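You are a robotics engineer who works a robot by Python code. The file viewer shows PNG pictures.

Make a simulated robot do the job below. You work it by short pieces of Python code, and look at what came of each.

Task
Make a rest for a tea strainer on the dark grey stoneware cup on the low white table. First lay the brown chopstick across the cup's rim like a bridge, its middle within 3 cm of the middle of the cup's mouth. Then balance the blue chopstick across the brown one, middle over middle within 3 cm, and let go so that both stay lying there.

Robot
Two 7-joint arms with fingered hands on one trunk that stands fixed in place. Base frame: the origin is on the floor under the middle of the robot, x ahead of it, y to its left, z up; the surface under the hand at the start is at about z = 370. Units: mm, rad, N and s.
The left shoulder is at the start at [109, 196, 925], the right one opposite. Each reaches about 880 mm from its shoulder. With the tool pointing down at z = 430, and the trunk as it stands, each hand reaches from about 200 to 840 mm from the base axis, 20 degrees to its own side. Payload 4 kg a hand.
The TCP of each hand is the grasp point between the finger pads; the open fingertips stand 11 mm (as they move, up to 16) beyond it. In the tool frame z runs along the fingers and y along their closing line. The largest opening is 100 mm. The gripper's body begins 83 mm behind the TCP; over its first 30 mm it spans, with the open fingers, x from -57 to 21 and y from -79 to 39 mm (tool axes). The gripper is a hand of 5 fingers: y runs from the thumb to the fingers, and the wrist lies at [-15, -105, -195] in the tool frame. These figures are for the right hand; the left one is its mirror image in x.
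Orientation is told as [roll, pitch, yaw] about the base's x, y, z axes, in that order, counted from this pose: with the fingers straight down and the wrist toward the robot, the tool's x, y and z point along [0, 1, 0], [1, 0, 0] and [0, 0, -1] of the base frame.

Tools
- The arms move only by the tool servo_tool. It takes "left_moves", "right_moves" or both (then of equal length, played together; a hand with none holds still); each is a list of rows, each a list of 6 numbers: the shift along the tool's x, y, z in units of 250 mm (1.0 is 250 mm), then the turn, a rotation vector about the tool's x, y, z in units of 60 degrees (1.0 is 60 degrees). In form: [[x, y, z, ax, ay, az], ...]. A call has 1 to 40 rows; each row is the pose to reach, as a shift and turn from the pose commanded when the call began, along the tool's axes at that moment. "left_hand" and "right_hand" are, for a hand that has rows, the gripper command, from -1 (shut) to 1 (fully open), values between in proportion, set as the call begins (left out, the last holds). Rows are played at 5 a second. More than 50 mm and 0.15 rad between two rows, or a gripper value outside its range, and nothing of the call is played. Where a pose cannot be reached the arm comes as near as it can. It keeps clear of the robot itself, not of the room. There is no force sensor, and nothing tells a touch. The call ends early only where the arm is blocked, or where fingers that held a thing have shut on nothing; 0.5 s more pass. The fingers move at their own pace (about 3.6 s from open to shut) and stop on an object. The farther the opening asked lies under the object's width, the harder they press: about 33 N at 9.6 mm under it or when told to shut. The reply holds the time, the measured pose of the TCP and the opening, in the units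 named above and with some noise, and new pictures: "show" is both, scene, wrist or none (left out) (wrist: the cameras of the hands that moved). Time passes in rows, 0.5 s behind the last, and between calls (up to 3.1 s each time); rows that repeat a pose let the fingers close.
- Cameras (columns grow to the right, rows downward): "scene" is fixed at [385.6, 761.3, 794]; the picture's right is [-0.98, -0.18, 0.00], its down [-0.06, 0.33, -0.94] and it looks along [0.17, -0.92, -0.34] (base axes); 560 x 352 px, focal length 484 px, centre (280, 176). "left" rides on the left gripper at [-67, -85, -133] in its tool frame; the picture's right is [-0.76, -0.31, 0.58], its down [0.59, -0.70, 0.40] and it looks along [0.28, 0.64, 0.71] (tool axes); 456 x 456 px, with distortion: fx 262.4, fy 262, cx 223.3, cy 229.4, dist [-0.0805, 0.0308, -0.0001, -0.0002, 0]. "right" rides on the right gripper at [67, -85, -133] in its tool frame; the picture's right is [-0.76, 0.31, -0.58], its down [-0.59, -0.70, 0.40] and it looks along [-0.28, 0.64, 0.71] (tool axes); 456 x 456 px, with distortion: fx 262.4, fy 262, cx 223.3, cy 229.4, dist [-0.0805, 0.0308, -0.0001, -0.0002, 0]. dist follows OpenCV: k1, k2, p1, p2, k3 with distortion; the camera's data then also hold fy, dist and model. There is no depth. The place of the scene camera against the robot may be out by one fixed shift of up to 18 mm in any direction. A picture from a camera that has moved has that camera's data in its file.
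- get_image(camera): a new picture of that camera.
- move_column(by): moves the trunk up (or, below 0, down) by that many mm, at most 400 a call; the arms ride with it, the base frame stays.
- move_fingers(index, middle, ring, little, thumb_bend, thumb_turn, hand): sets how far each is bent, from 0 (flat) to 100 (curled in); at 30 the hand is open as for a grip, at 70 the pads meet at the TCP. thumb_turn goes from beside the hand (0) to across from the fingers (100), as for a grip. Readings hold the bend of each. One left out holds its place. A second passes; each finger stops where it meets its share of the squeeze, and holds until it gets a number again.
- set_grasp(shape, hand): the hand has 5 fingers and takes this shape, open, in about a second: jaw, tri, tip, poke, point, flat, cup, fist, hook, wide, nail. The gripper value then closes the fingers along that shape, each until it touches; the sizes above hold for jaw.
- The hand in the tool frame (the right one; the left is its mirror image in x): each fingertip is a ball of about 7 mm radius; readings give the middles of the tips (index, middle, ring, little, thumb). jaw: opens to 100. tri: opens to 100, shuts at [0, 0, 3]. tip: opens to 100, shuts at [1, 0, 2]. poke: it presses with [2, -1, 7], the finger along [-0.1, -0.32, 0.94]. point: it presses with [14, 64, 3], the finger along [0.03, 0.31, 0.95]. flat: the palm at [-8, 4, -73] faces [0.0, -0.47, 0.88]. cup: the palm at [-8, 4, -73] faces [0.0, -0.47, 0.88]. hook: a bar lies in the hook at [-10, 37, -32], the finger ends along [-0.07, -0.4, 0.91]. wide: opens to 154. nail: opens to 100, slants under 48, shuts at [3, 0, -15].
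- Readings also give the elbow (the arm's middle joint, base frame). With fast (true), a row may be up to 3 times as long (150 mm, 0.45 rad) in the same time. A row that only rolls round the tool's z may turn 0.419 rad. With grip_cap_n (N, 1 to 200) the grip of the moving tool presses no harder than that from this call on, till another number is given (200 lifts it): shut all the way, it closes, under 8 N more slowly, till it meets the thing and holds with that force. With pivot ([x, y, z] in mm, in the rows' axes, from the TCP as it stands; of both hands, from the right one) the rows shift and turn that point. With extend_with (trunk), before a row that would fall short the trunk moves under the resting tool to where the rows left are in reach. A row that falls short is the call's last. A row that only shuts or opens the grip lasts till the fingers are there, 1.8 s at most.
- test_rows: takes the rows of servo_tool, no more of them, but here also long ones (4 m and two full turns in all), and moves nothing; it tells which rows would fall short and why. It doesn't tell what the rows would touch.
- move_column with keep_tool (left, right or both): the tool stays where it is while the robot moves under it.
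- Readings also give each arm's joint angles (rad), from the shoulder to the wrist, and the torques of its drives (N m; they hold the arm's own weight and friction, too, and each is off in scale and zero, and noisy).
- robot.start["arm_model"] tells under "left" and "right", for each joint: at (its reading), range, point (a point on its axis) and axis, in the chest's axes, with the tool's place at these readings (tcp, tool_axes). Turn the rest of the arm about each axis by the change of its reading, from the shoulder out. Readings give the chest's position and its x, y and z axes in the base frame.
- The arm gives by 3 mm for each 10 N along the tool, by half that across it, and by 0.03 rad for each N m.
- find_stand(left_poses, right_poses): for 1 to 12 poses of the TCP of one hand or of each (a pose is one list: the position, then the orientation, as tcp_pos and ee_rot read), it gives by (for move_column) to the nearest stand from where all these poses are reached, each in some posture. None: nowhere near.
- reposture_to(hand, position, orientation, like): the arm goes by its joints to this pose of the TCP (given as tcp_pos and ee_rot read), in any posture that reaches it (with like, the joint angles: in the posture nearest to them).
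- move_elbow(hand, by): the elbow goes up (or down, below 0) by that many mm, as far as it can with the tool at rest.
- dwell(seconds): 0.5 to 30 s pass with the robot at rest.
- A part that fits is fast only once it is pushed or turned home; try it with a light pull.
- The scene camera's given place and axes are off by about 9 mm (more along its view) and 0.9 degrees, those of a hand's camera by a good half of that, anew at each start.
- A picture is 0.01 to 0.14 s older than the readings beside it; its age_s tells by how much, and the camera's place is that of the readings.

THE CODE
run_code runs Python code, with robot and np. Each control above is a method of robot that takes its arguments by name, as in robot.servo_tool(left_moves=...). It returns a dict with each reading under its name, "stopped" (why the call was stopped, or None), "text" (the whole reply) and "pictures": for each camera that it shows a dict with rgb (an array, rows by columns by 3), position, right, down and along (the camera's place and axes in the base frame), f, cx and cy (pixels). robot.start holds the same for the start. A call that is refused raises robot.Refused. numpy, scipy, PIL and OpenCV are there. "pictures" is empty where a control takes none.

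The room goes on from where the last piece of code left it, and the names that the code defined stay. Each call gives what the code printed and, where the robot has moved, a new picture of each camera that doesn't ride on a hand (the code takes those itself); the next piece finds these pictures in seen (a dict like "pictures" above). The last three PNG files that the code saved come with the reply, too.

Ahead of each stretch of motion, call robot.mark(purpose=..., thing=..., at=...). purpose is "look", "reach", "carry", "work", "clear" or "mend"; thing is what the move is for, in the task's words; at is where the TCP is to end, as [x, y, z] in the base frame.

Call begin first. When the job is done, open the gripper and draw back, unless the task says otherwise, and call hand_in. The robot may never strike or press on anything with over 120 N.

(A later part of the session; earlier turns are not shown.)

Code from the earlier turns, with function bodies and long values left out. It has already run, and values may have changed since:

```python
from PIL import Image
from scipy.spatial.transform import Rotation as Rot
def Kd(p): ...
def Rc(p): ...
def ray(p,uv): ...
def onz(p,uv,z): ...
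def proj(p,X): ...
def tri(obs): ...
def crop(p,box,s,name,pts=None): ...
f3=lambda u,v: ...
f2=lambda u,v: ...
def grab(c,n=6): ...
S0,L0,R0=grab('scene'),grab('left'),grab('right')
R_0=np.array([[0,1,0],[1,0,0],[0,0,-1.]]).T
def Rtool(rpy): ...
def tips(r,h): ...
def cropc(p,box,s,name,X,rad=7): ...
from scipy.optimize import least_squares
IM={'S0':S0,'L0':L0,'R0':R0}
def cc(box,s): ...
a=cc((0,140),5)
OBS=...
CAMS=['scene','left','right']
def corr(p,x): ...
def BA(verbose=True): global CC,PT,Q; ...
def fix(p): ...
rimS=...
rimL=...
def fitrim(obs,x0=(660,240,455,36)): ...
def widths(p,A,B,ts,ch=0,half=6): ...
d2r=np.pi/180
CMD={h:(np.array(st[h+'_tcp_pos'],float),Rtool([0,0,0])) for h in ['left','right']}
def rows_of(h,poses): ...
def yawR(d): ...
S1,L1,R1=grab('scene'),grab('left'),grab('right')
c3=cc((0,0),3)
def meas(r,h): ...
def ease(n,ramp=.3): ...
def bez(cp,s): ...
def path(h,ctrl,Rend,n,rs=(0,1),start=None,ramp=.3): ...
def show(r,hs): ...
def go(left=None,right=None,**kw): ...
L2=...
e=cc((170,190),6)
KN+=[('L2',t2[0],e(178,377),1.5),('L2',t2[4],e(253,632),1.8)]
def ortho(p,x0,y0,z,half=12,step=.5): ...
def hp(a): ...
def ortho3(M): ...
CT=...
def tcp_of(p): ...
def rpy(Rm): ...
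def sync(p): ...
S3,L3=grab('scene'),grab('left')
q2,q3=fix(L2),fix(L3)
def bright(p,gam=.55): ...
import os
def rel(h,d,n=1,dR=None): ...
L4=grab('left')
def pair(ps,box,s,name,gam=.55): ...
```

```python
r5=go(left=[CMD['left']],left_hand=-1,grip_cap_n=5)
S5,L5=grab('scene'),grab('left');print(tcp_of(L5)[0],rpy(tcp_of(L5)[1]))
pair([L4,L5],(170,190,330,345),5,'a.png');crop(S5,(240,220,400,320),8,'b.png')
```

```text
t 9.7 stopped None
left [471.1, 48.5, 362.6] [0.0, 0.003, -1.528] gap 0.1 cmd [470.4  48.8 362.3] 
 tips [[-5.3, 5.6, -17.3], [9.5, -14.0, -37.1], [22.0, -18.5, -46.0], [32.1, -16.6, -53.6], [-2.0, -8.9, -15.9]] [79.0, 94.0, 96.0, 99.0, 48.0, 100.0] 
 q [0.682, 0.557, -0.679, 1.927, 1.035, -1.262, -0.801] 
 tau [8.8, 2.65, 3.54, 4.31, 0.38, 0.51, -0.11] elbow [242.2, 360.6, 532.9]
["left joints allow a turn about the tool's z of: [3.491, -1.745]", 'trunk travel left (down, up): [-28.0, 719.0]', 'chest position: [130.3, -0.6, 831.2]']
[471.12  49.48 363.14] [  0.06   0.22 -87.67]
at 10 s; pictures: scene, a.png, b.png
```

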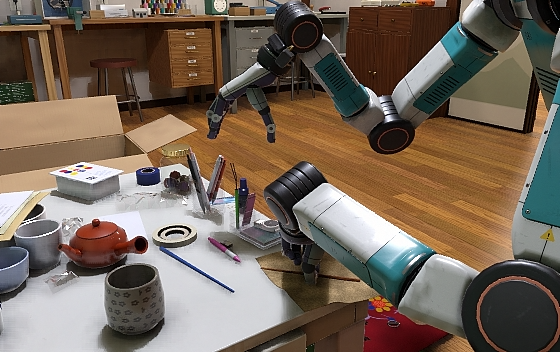

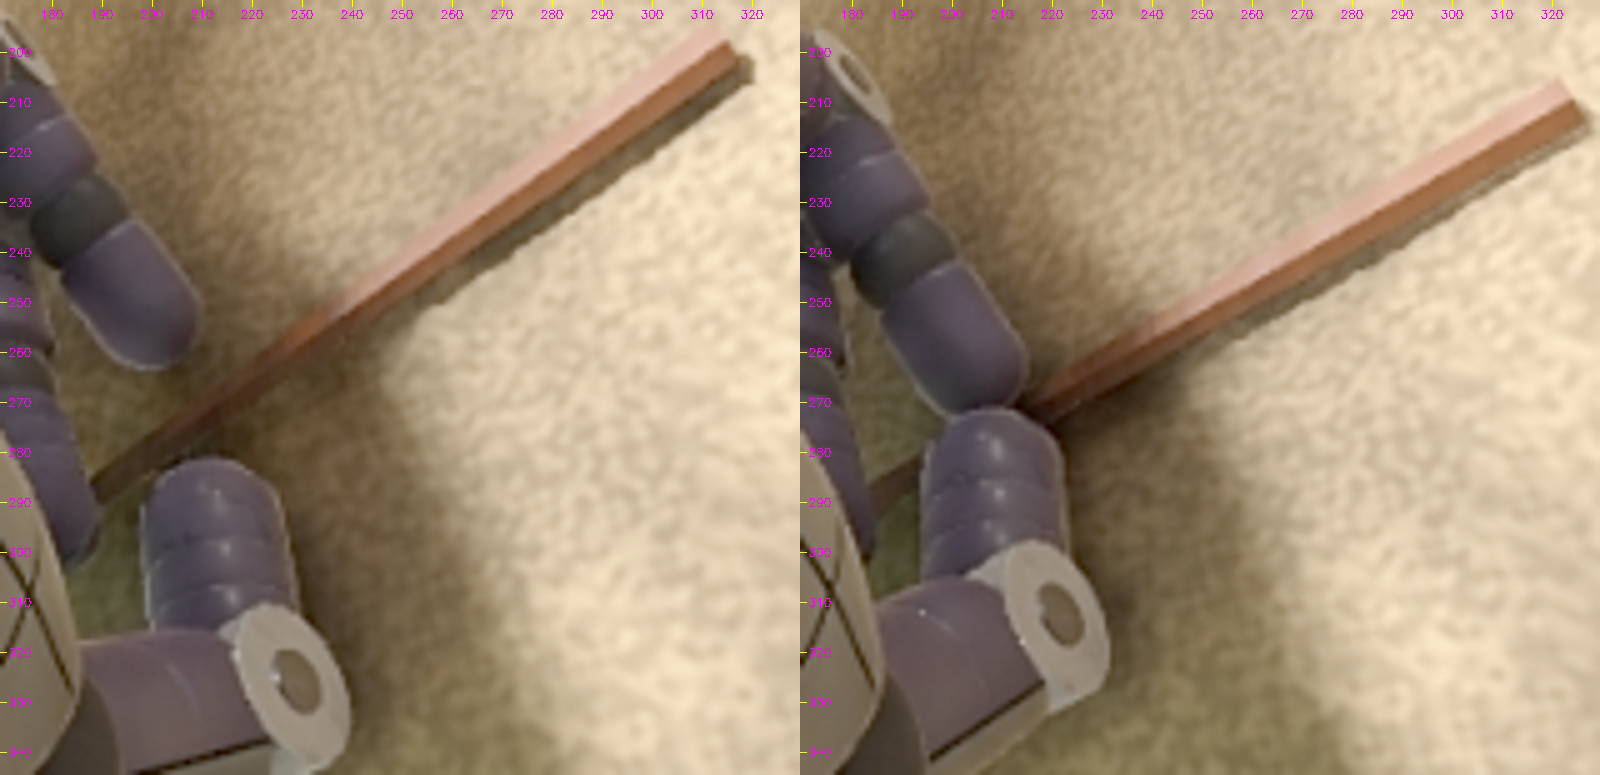

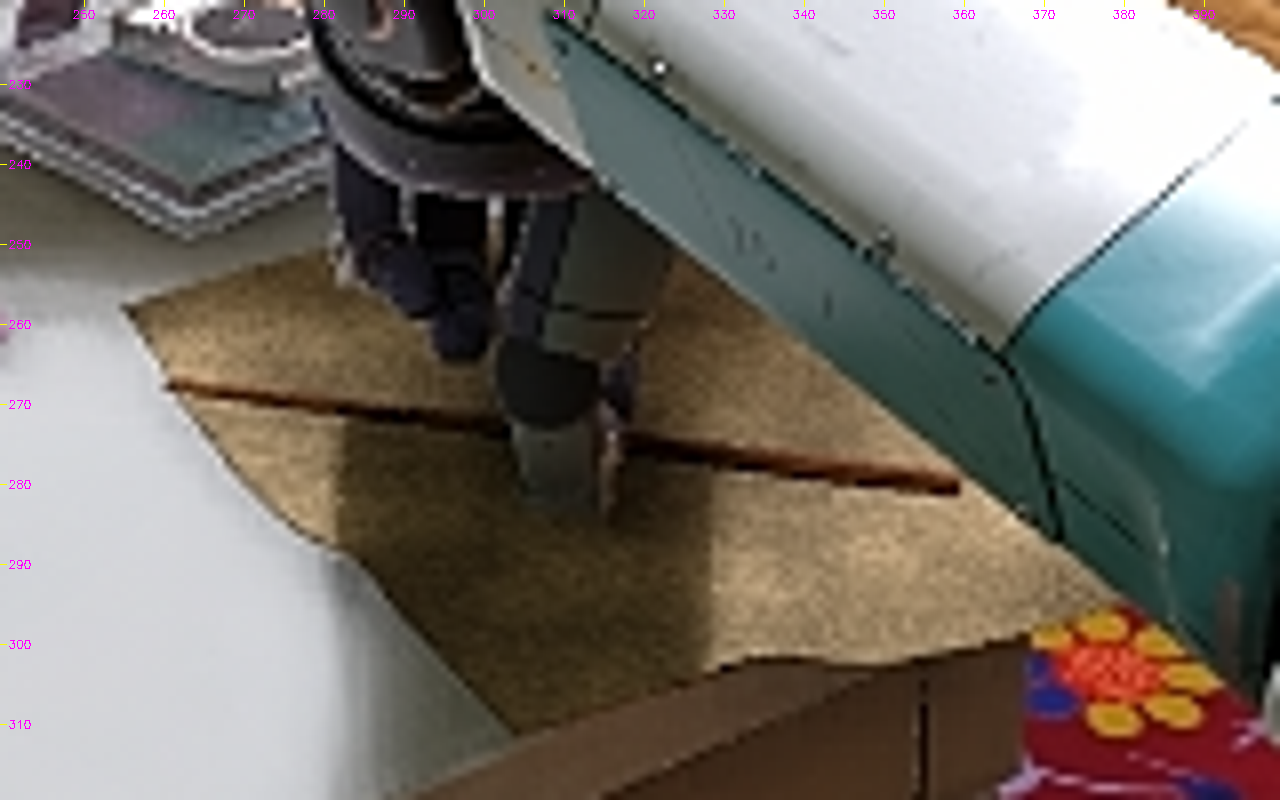

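```python
robot.mark(purpose='carry',thing='brown chopstick',at=[470,49,386])
p,Rm=CMD['left']
r6=go(left=[(p+[0,0,z],Rm) for z in (7,15,23)])
S6,L6=grab('scene'),grab('left');print(tcp_of(L6)[0],rpy(tcp_of(L6)[1]))
pair([L5,L6],(170,190,340,345),5,'a.png');crop(S6,(240,220,400,320),8,'b.png')
```

```text
t 10.7 stopped None
left [470.4, 48.9, 385.4] [0.0, 0.003, -1.528] gap 0.1 cmd [470.4  48.8 385.3] 
 tips [[-5.1, 4.3, -16.9], [8.4, -15.2, -45.6], [23.1, -19.4, -52.0], [31.6, -17.1, -59.7], [-3.6, -8.7, -16.4]] [79.0, 100.0, 100.0, 100.0, 48.0, 100.0] 
 q [0.7, 0.569, -0.668, 1.981, 1.047, -1.302, -0.756] 
 tau [9.99, 2.45, 4.26, 4.68, 0.61, 0.55, -0.06] elbow [246.2, 363.4, 543.3]
["left joints allow a turn about the tool's z of: [3.316, -1.92]", 'trunk travel left (down, up): [-28.0, 719.0]', 'chest position: [130.5, -0.7, 831.2]']
[469.91  49.48 385.37] [  0.18   0.29 -87.66]
at 11 s; pictures: scene, a.png, b.png
```

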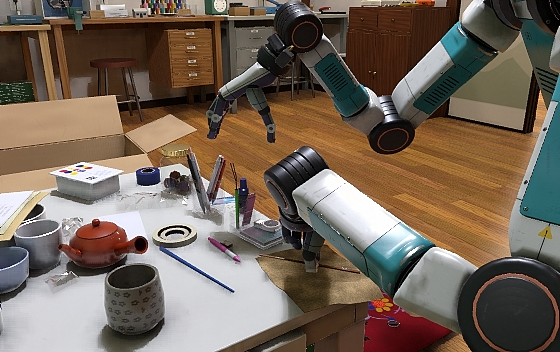

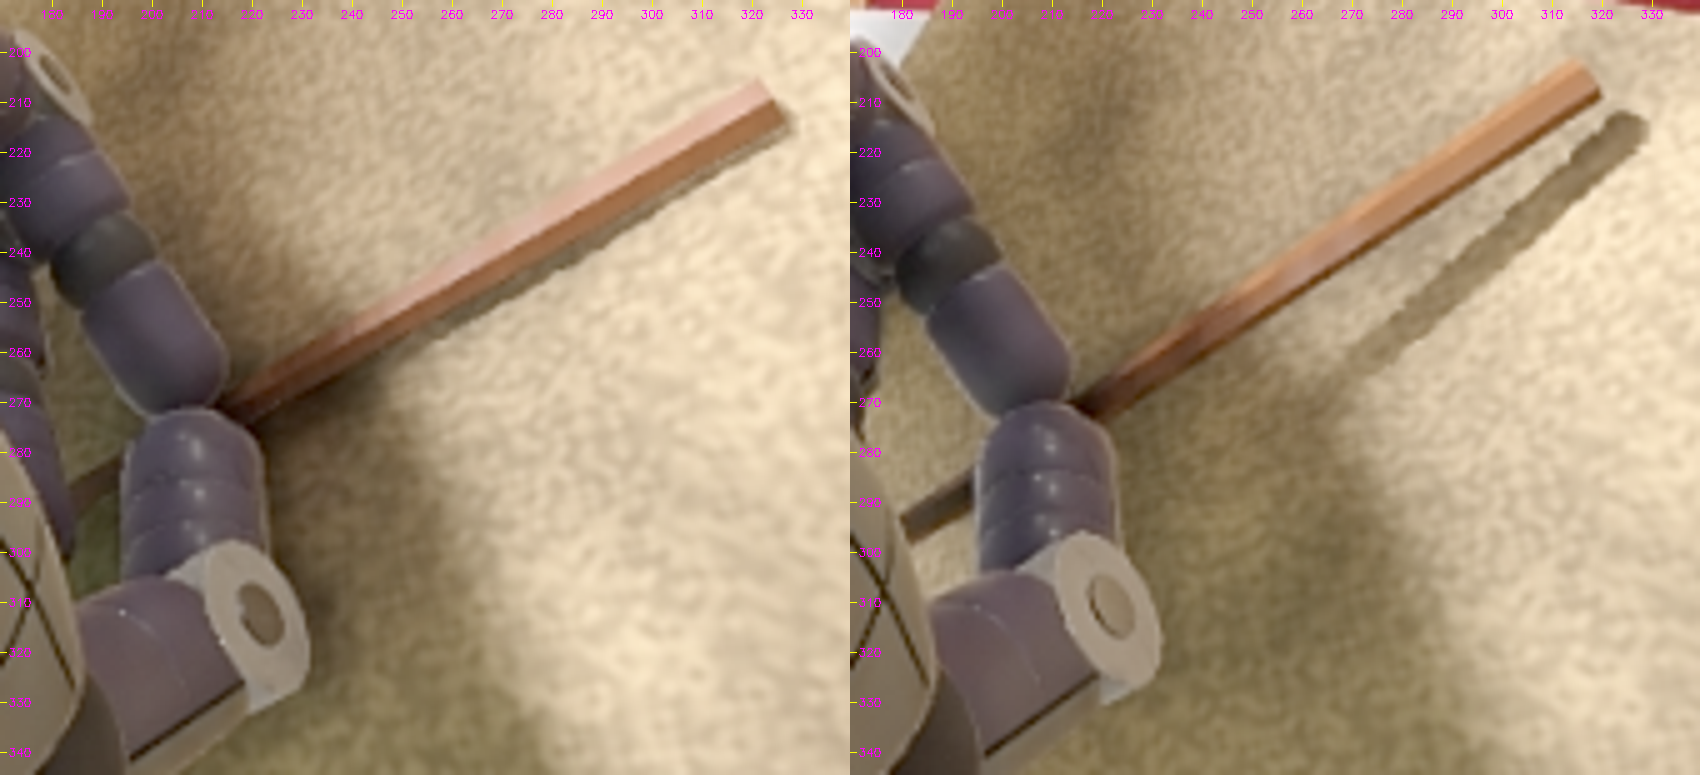

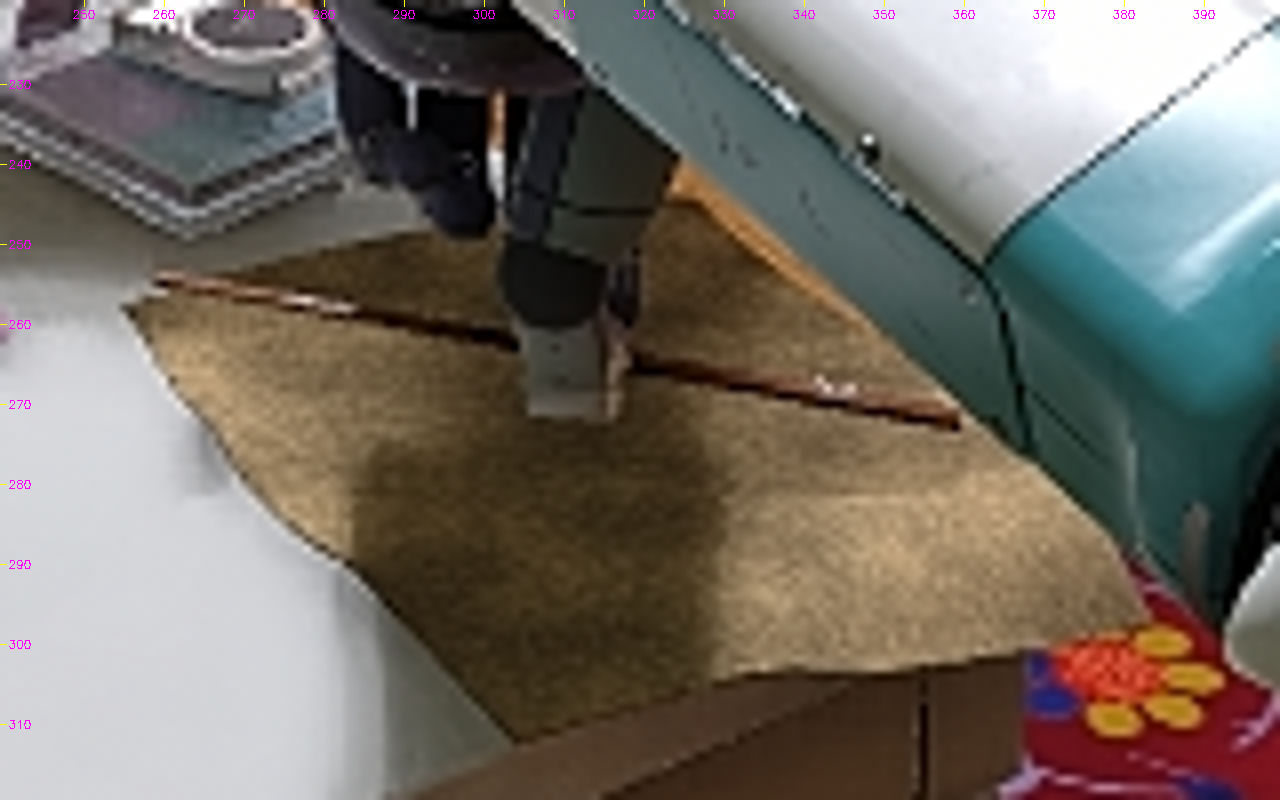

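```python
s8=cc((240,220),8);l5=cc((170,190),5)
qS,q6=fix(S6),fix(L6)
A,err=tri([(qS,s8(959,419)),(q6,l5(1588-850,77))]);print(A,err)
def plane(p,uv1,uv2):
    o,v1=ray(p,uv1);_,v2=ray(p,uv2);n=np.cross(v1,v2);return o,n/np.linalg.norm(n)
def hit(p,uv,pl):
    o,v=ray(p,uv);return o+v*((pl[0]-o)@pl[1])/(v@pl[1])
B=hit(qS,s8(153,277),plane(q6,l5(1588-850,77),l5(906-850,529)));print(B,np.linalg.norm(B-A))
t6,R6=tcp_of(L6);print(R6.T@(A-t6),R6.T@(B-t6))
rim,rs_=fitrim([(Q['S0'],rimS),(Q['L0'],rimL)]);print(rim)
def circ(x,n=40):
    th=np.linspace(0,2*np.pi,n);return np.c_[x[0]+x[3]*np.cos(th),x[1]+x[3]*np.sin(th),x[2]+0*th]
crop(L1,(135,0,205,65),14,'a.png',proj(Q['L1'],circ(rim)))
crop(L0,(212,95,272,150),16,'b.png',proj(Q['L0'],circ(rim)))
crop(S0,(98,255,168,300),16,'c.png',proj(Q['S0'],circ(rim)))
```

```text
[391.37  41.64 381.82] [0.4, 0.4]
[558.11  59.84 409.47] 169.99309480429986
[-78.81   4.65   3.28] [ 88.62  -6.87 -23.79]
[704.04 213.67 446.    34.06]
at 11 s; pictures: a.png, b.png, c.png
```

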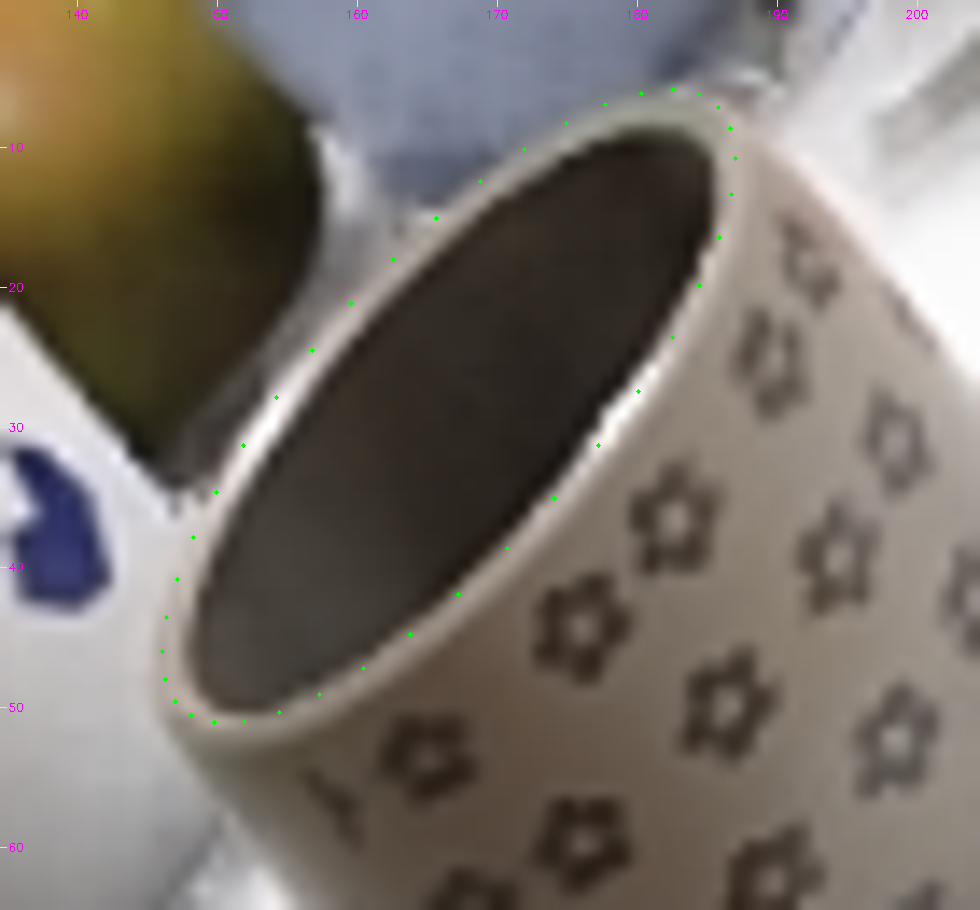

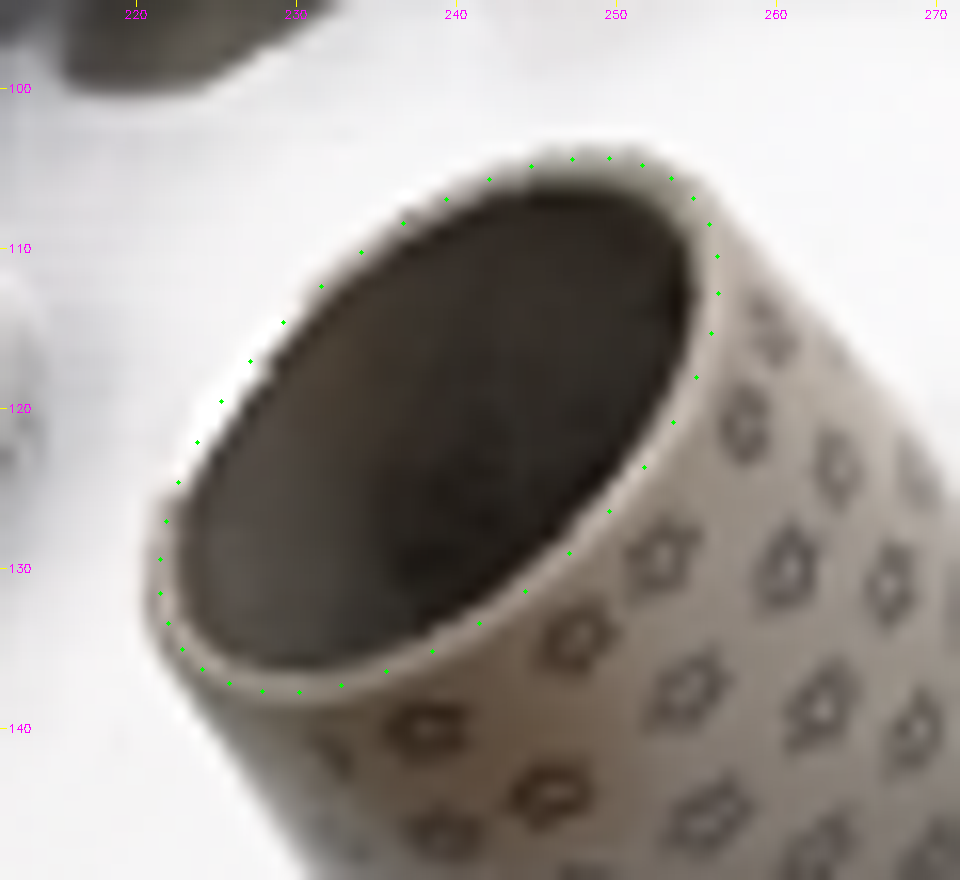

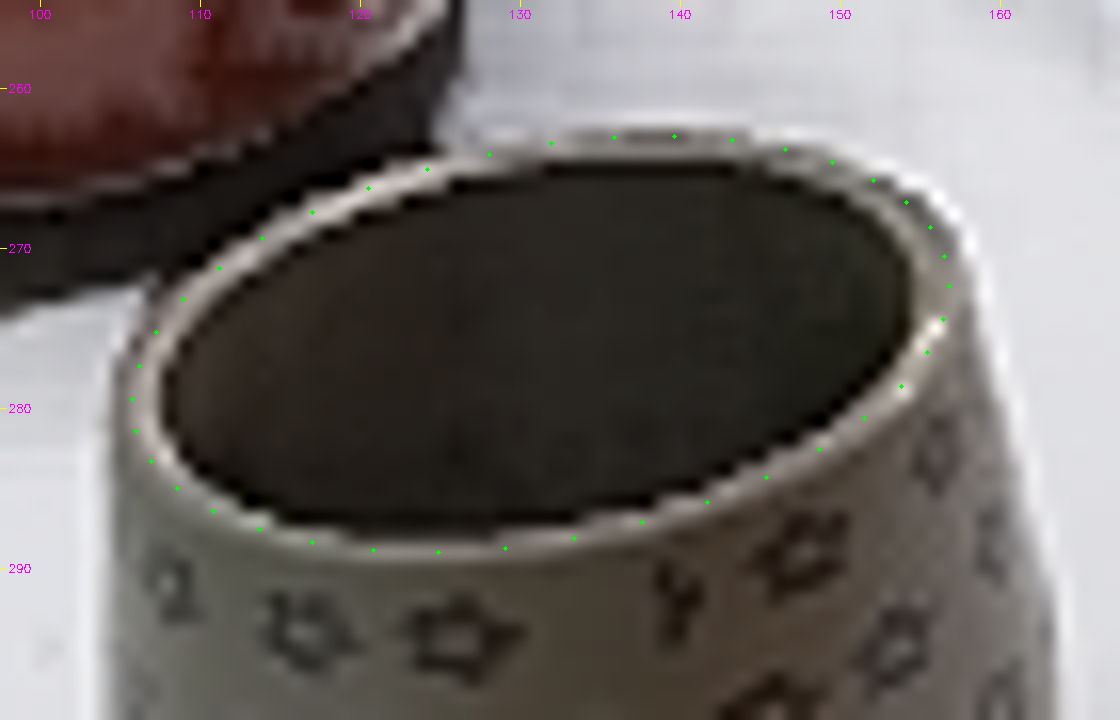

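```python
def place_pose(At,Bt,s,target,az,el,yaw0):
    d=(Bt-At)/np.linalg.norm(Bt-At); w=np.array([np.cos(az*d2r)*np.cos(el*d2r),np.sin(az*d2r)*np.cos(el*d2r),np.sin(el*d2r)])
    sol=least_squares(lambda x:Rtool([x[0],0,x[1]])@d-w,[0,yaw0*d2r]).x
    Rm=Rtool([sol[0],0,sol[1]]);return np.array(target)-Rm@(At+d*s),Rm
t6=(t6+r6['left_tcp_pos'])/2
At,Bt=R6.T@(A-t6),R6.T@(B-t6)
for y in (40,46,52,58):
    print(y,robot.test_rows(right_moves=rows_of('right',[(np.array([673,63,430.]),yawR(56)),(np.array([673,63,361.]),yawR(56)),(np.array([673,100,470.]),yawR(56)),(np.array([686,228,470.]),Rtool([.16,0,y*d2r])),(np.array([686,228,442.]),Rtool([.16,0,y*d2r]))]))['text'].split('\n')[0])
pf,Rf=place_pose(At,Bt,82,[704,213.7,448.4],50,-.6,-42);print(pf,rpy(Rf))
ps=path('left',[[472,50,460],[600,140,505],pf+[-15,-10,45],pf+[0,0,14]],Rf,16,rs=(.08,.85))
t=robot.test_rows(left_moves=rows_of('left',ps))['text'];print(t)
print(np.array([np.r_[p+Rm@At,p+Rm@Bt] for p,Rm in ps]).round())
if t.startswith('every'):
    robot.mark(purpose='carry',thing='brown chopstick',at=[round(float(v),1) for v in pf])
    r7=go(left=ps)
    S7,L7,R7=grab('scene'),grab('left'),grab('right');print(tcp_of(L7)[0],rpy(tcp_of(L7)[1]))
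    crop(L7,(0,0,456,456),3,'a.png');crop(S7,(60,210,220,340),8,'b.png');crop(bright(L7),(140,180,340,350),7,'c.png',proj(fix(L7),circ(rim)))
```

```text
40 every row is in reach
46 every row is in reach
52 every row is in reach
58 every row is in reach
[702.55 210.44 439.07] [ -9.79   0.   -43.89]
every row is in reach
left fingertips at the last pose, as now bent (base frame): [[703.0, 206.0, 473.0], [702.0, 232.0, 498.0], [710.0, 246.0, 502.0], [718.0, 252.0, 508.0], [695.0, 216.0, 471.0]]
[[392.  41. 386. 559.  60. 413.]
 [393.  42. 395. 560.  61. 422.]
 [398.  45. 408. 565.  65. 435.]
 [410.  48. 426. 575.  79. 450.]
 [431.  55. 445. 594. 100. 466.]
 [458.  66. 461. 616. 125. 479.]
 [488.  79. 474. 641. 151. 488.]
 [519.  93. 482. 666. 178. 493.]
 [551. 106. 487. 690. 204. 494.]
 [580. 119. 488. 711. 228. 492.]
 [608. 130. 485. 729. 249. 487.]
 [631. 138. 480. 741. 267. 479.]
 [642. 145. 474. 751. 275. 472.]
 [648. 149. 469. 757. 279. 467.]
 [650. 150. 465. 760. 281. 463.]
 [651. 151. 463. 761. 281. 461.]]
t 14.4 stopped None
left [703.6, 212.3, 452.0] [-0.166, 0.002, -0.77] gap 0.1 cmd [702.55 210.44 453.07] 
 tips [[-5.1, 4.7, -16.9], [8.4, -15.2, -45.6], [23.3, -18.6, -53.4], [32.8, -17.3, -61.3], [-2.4, -8.3, -15.1]] [79.0, 100.0, 100.0, 100.0, 48.0, 100.0] 
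 q [1.077, 0.541, -0.384, 1.346, 1.134, -1.318, -0.515] 
 tau [17.09, 4.75, 4.87, 5.08, 0.49, 0.56, -0.03] elbow [345.6, 365.0, 595.0]
["left joints allow a turn about the tool's z of: [1.047, -2.094]", 'trunk travel left (down, up): [-28.0, 719.0]', 'chest position: [130.5, 0.7, 831.5]']
[702.82 211.43 451.61] [ -9.45   0.11 -44.09]
at 14 s; pictures: scene, a.png, b.png, c.png
```

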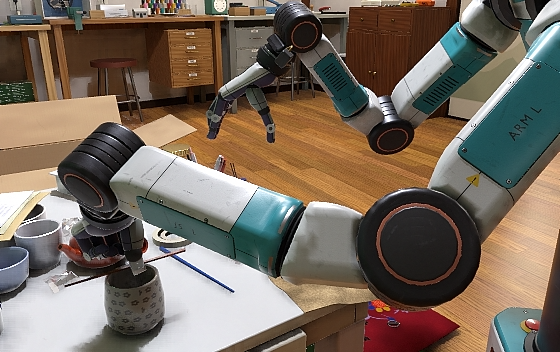

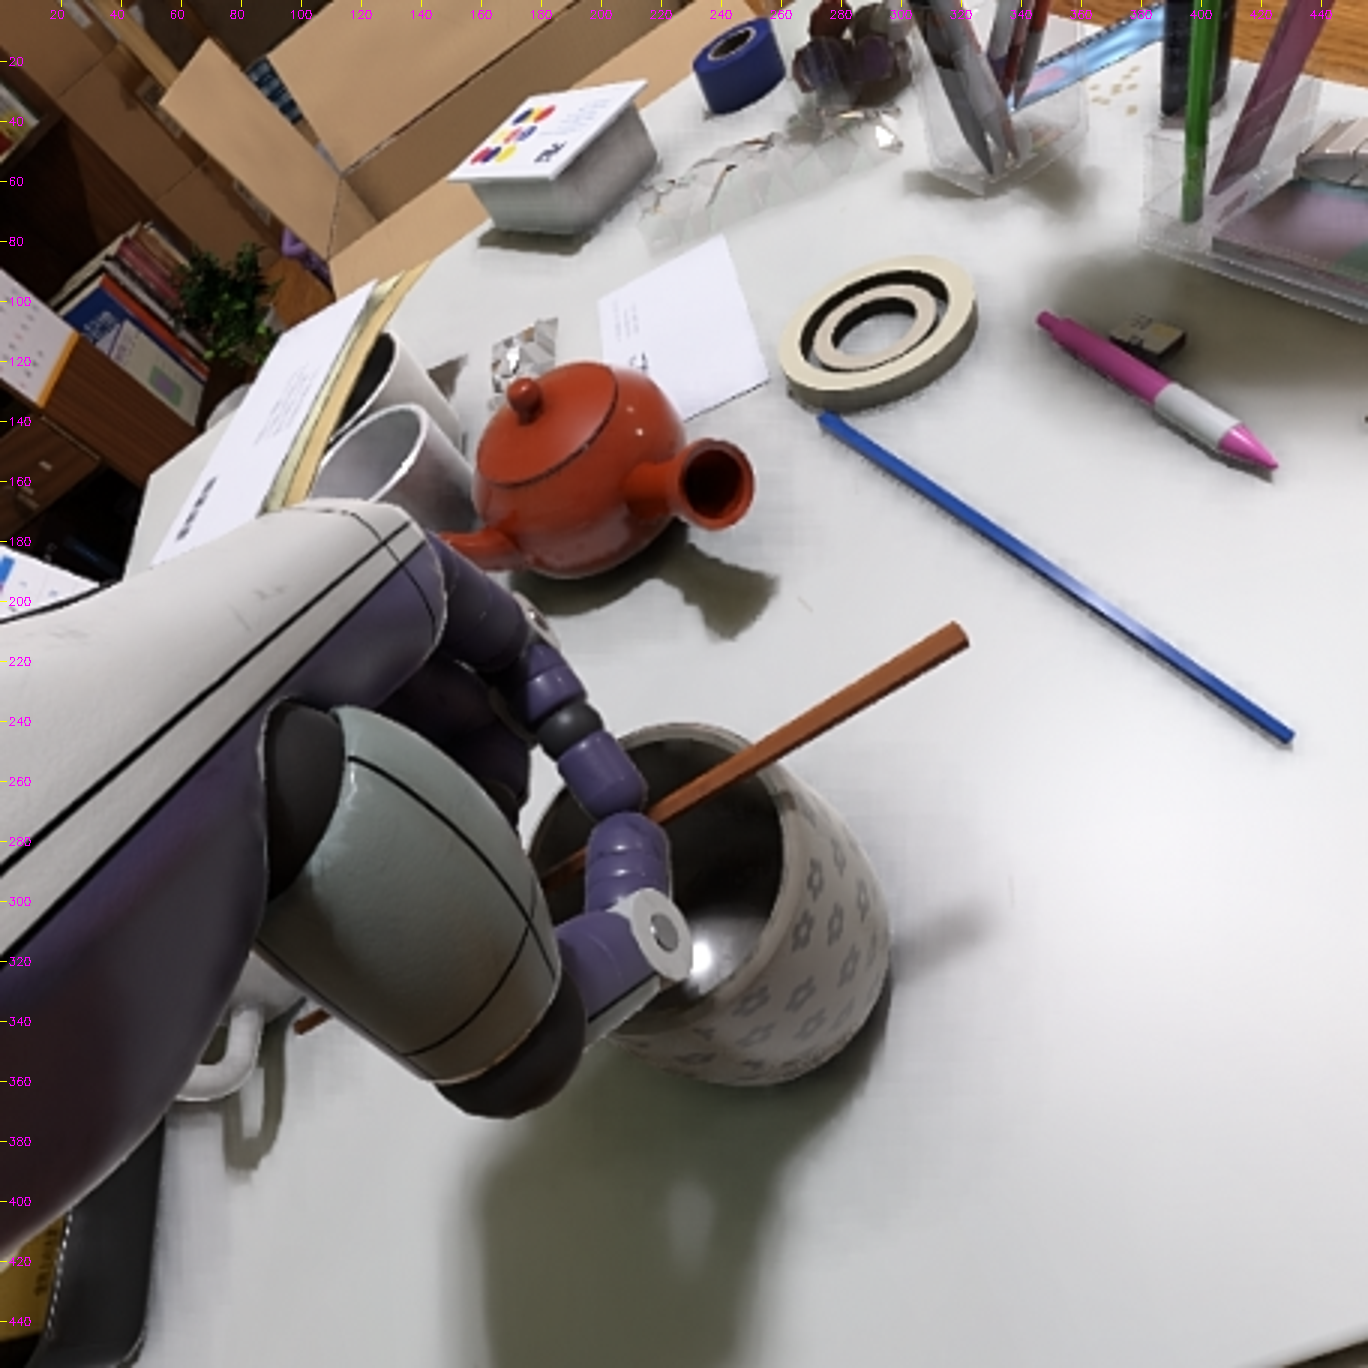

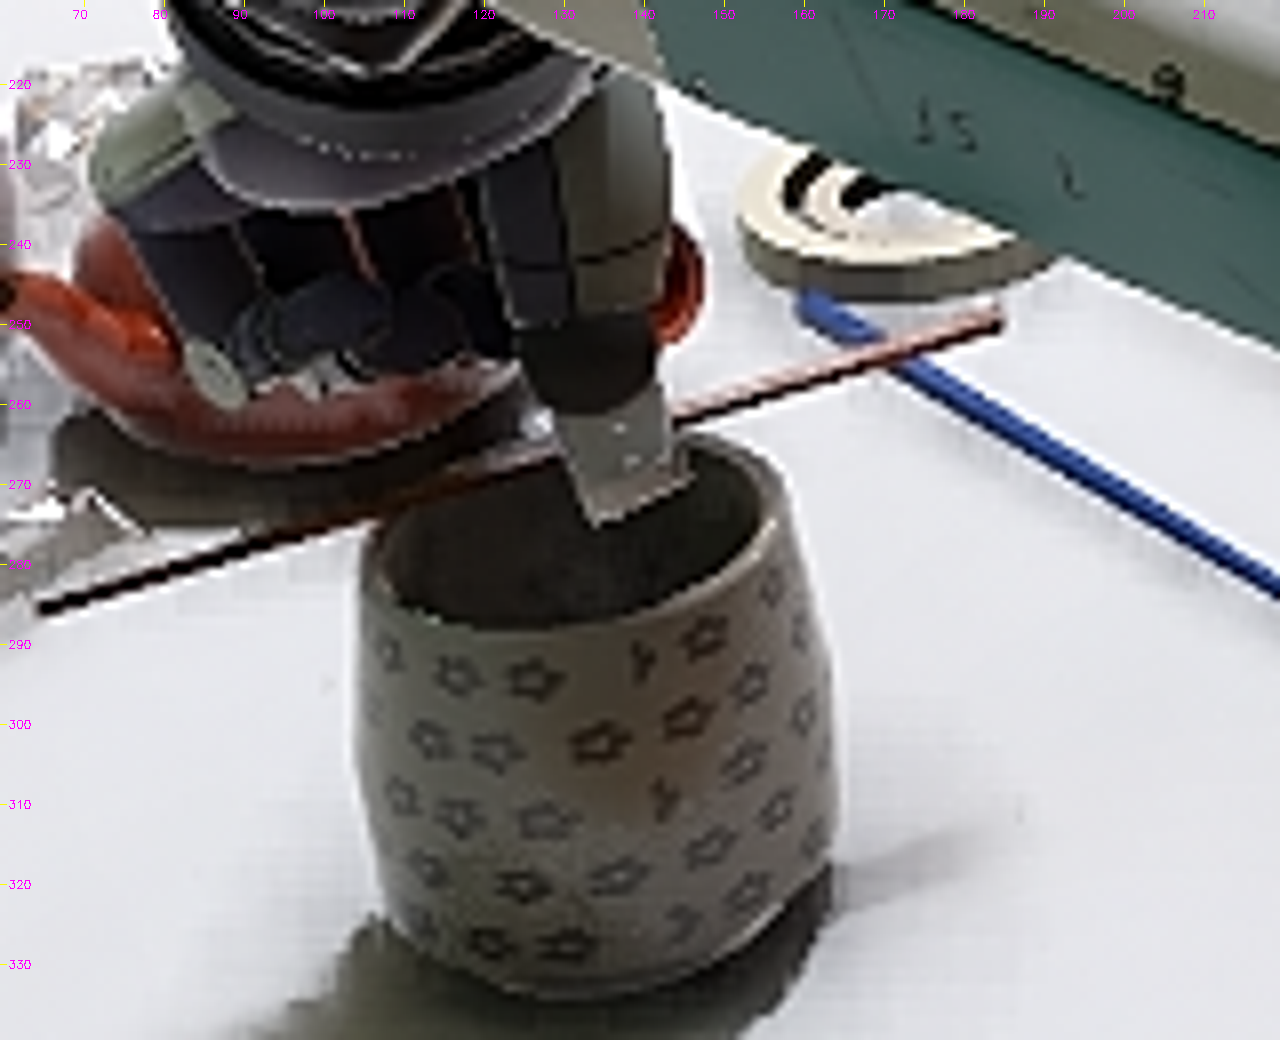

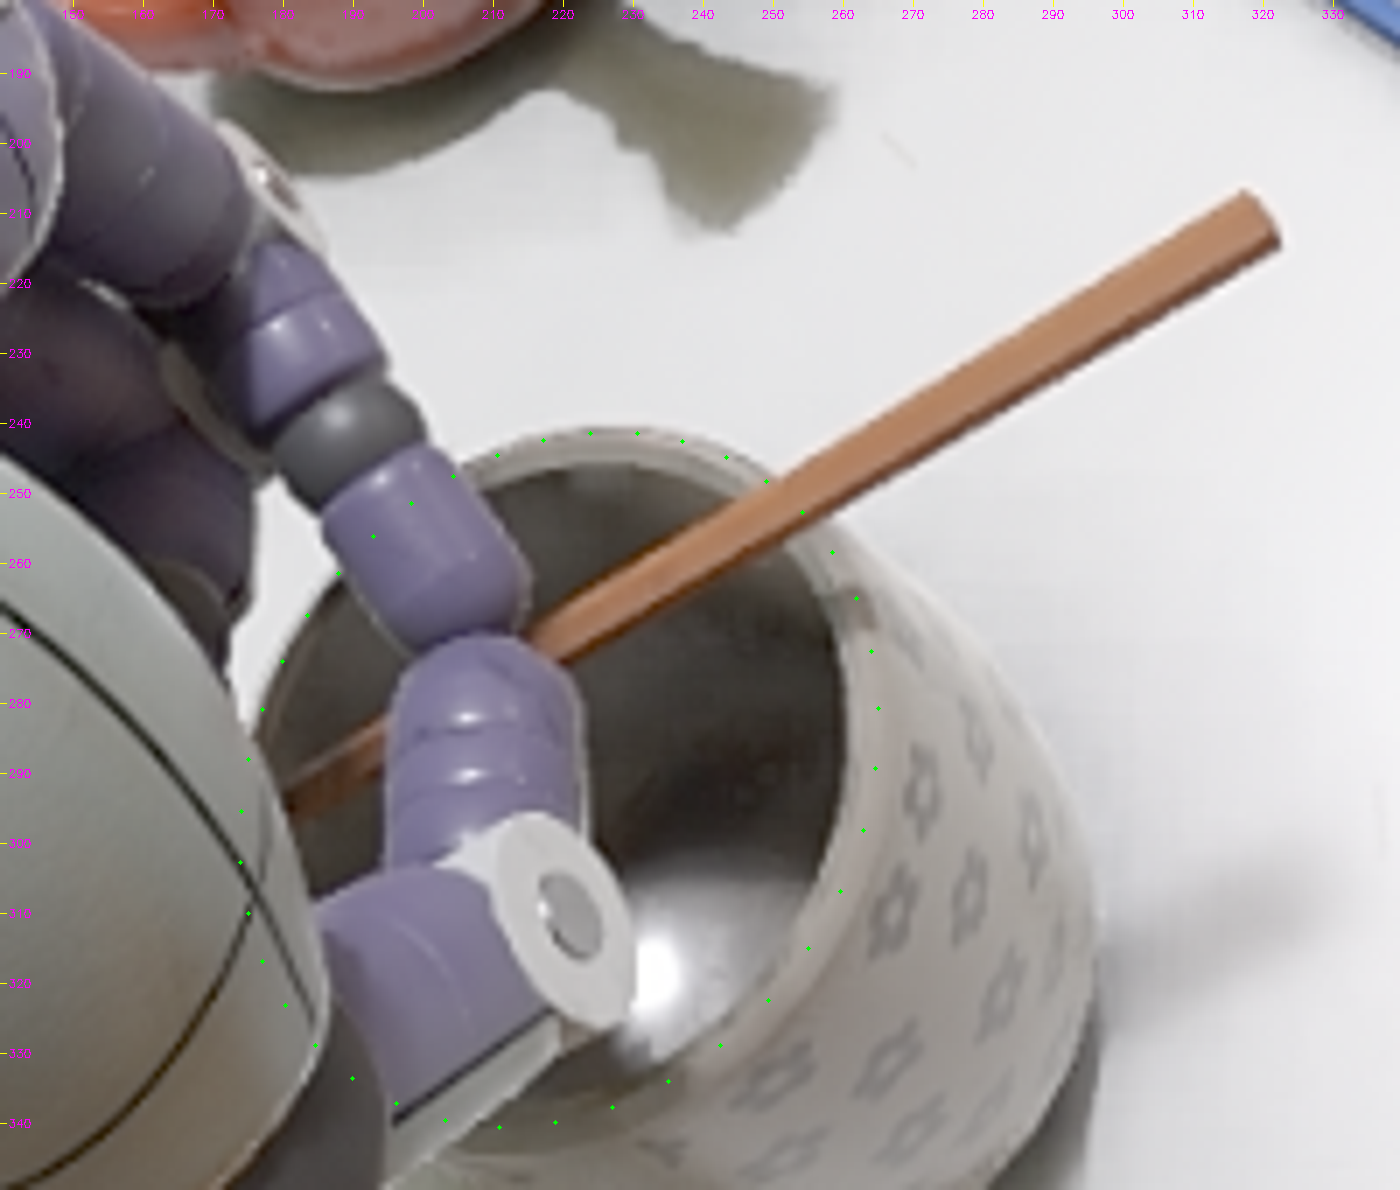

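```python
import inspect
def BA(verbose=True):
    names=list(OBS); ims=list(IM)
    X0=np.array([tri([(fix(IM[i]),uv) for i,uv in OBS[n].items()])[0] for n in names])
    sig=np.array([[10,10,12,10,10,10],[3.5,3.5,4.5,6,6,6],[3.5,3.5,4.5,6,6,6]])
    ni=len(ims)
    idx={i:[k for k,n in enumerate(names) if i in OBS[n]] for i in ims}
    uvs={i:np.array([OBS[names[k]][i] for k in idx[i]]) for i in ims}
    def cams(x):
        C=x[:18].reshape(3,6); D=x[18:18+6*ni].reshape(ni,6)
        return {i:corr(corr(IM[i],C[CAMS.index(IM[i]['cam'])]),D[k]*(IM[i]['cam']!='scene')) for k,i in enumerate(ims)}
    def res(x):
        Q=cams(x);X=x[18+6*ni:].reshape(-1,3);out=[(x[:18].reshape(3,6)/sig).ravel(),(x[18:18+6*ni].reshape(ni,6)/[.6,.6,.6,1.5,1.5,1.5]).ravel()]
        for i in ims: out.append(((proj(Q[i],X[idx[i]])-uvs[i])/.35).ravel())
        for i,Xk,uv,s in KN: out.append((proj(Q[i],Xk)[0]-uv)/s)
        return np.concatenate(out)
    global CC,Q,PT
    s=least_squares(res,np.r_[CC.ravel(),np.zeros(6*ni),X0.ravel()],loss='soft_l1',f_scale=1.5,max_nfev=40)
    CC=s.x[:18].reshape(3,6);Q=cams(s.x);PT=dict(zip(names,s.x[18+6*ni:].reshape(-1,3)))
    for n in names:
        if verbose is True or (verbose and n in verbose): print(n,PT[n],{i:np.round(proj(Q[i],PT[n])[0]-uv,1).tolist() for i,uv in OBS[n].items()})
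    print(CC)
IM['L7']=L7
for n,uv in dict(blue_thick=(823,417),blue_thin=(1292,739),pen_tip=(1281,468),pen_end=(1040,317),knob=(524,394),handle=(716,484),paper1=(723,235),env=(432,261)).items(): OBS[n]['L7']=c3(*uv)
OBS['box1']={'S0':a(246,165),'L7':c3(448,180)};OBS['box2']={'S0':a(620,156),'L7':c3(648,80)}
l7=cc((140,180),7);s7=cc((60,210),8)
OBS['bA']={'S0':s7(1003,316),'L7':l7(1264,217)};OBS['bB']={'S0':s7(38,610),'L7':c3(296,1028)}
for n in ['note1','env2','tape']: OBS.pop(n)
BA(['blue_thick','blue_thin','pen_tip','pen_end','knob','handle','paper1','box1','box2','bA','bB'])
rimL7=[l7(*x) for x in [(490,462),(550,443),(620,437),(690,447),(745,468),(838,565),(868,640),(876,720),(864,810),(832,900),(775,990),(700,1062),(620,1108),(540,1128)]]
rimL1=[cc((135,0),14)(*x) for x in [(172,650),(190,560),(260,425),(370,300),(480,190),(580,125),(670,105),(728,150),(720,250),(640,390),(530,520),(420,630),(320,700),(230,725)]]
rim,e_=fitrim([(Q['S0'],rimS),(Q['L0'],rimL),(Q['L7'],rimL7),(Q['L1'],rimL1)],rim);print(rim,e_)
A,B=PT['bA'],PT['bB'];print(np.linalg.norm(B-A),A+(B-A)*82/170)
```

```text
blue_thick [759.39   3.81 375.11] {'S0': [-0.1, -0.0], 'L0': [0.0, -0.0], 'R0': [-0.1, 0.1], 'R1': [0.0, 0.1], 'L7': [-0.1, -0.0]}
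blue_thin [586.28 120.5  372.81] {'S0': [0.0, -0.1], 'L0': [0.1, -0.0], 'L1': [0.0, 0.0], 'L2': [0.0, 0.1], 'L7': [-0.0, 0.0]}
pen_tip [597.77  31.72 375.55] {'S0': [-0.5, -0.2], 'L0': [-0.2, -0.0], 'R0': [-0.1, 0.2], 'R1': [-0.1, 0.5], 'L7': [-0.2, -0.0]}
pen_end [682.3  -47.06 375.5 ] {'S0': [0.3, 0.3], 'L0': [-0.3, 0.4], 'R0': [0.3, -0.2], 'R1': [0.3, -0.3], 'L7': [0.6, -0.3]}
knob [851.42  53.49 441.96] {'S0': [0.2, -0.1], 'L0': [0.2, -0.1], 'R0': [0.2, -0.3], 'R1': [-0.0, -0.2], 'L7': [0.2, 0.3]}
handle [755.34  83.38 422.58] {'S0': [-0.0, -0.2], 'L0': [0.1, 0.1], 'R0': [0.0, 0.2], 'R1': [-0.0, -0.1], 'L7': [-0.1, 0.0]}
paper1 [ 879.96 -154.59  371.45] {'S0': [-0.4, 0.1], 'R0': [-0.1, 0.1], 'L7': [0.1, -0.2]}
box1 [1134.01 -221.7   422.44] {'S0': [-0.0, 0.2], 'L7': [-0.0, -0.2]}
box2 [ 967.33 -271.19  420.32] {'S0': [0.0, -0.0], 'L7': [0.0, 0.0]}
bA [648.72 153.62 460.16] {'S0': [-0.3, -0.0], 'L7': [0.1, -0.0]}
bB [762.85 278.35 462.92] {'S0': [0.1, 0.1], 'L7': [-0.1, -0.0]}
[[-10.4   -9.49   4.23   4.37   5.28   5.55]
 [  5.52  -2.49  -1.19  -5.97   2.08  -4.16]
 [  5.75   0.45   0.48  -3.46  -1.69  -3.62]]
[704.22 213.38 445.62  34.16] [-0.32 -1.12 -0.75 -0.18  0.21  0.2   0.68  0.67  0.4   0.15  0.04  0.09
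  0.23  0.23  0.34  0.57  0.2   0.04  0.95 -0.24 -0.85 -0.95 -0.53 -0.2
  0.08  0.01  0.02 -0.22 -0.65 -0.49 -0.5  -0.18  0.15  0.23  0.14 -0.01
 -0.19 -0.02  0.34  0.02 -0.2   0.42  0.08  0.2   0.91  0.92  0.17  0.42
  0.71  0.25 -0.05  0.06]
169.09081013777876 [703.77 213.78 461.49]
at 14 s; pictures: none, as the robot has not moved
```

```python
def about(h,piv,dR,d,n):
    p,Rm=CMD[h];return path(h,[piv+dR@(p-piv)+np.array(d,float)],dR@Rm,n)
u=(B-A)/np.linalg.norm(B-A);ax=np.cross([0,0,1],u);ax/=np.linalg.norm(ax)
dR=Rot.from_rotvec(ax*1.5*d2r).as_matrix();print((dR@u)*100)
r8=go(left=about('left',A+u*82,dR,[.4,-.4,-13.2],5))
S8,L8=grab('scene'),grab('left');print(tcp_of(L8)[0],rpy(tcp_of(L8)[1]))
crop(S8,(60,210,220,340),8,'b.png');crop(bright(L8),(90,180,340,350),6,'c.png',proj(fix(L8),circ(rim)))
```

```text
[67.5  73.77 -0.99]
t 16.3 stopped None
left [701.2, 209.2, 441.8] [-0.19, -0.003, -0.76] gap 0.1 cmd [702.8  209.88 439.97] 
 tips [[-5.1, 4.7, -16.9], [8.4, -15.2, -45.6], [23.3, -18.6, -53.4], [32.8, -17.3, -61.3], [-2.4, -8.3, -15.1]] [79.0, 100.0, 100.0, 100.0, 48.0, 100.0] 
 q [1.068, 0.527, -0.38, 1.309, 1.147, -1.302, -0.532] 
 tau [16.53, 5.28, 4.95, 5.09, 0.54, 0.59, -0.04] elbow [346.0, 360.2, 593.0]
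["left joints allow a turn about the tool's z of: [0.873, -2.967]", 'trunk travel left (down, up): [-28.0, 719.0]', 'chest position: [130.7, 1.0, 831.4]']
[702.37 209.9  441.08] [-10.89  -0.17 -43.6 ]
at 16 s; pictures: scene, b.png, c.png
```

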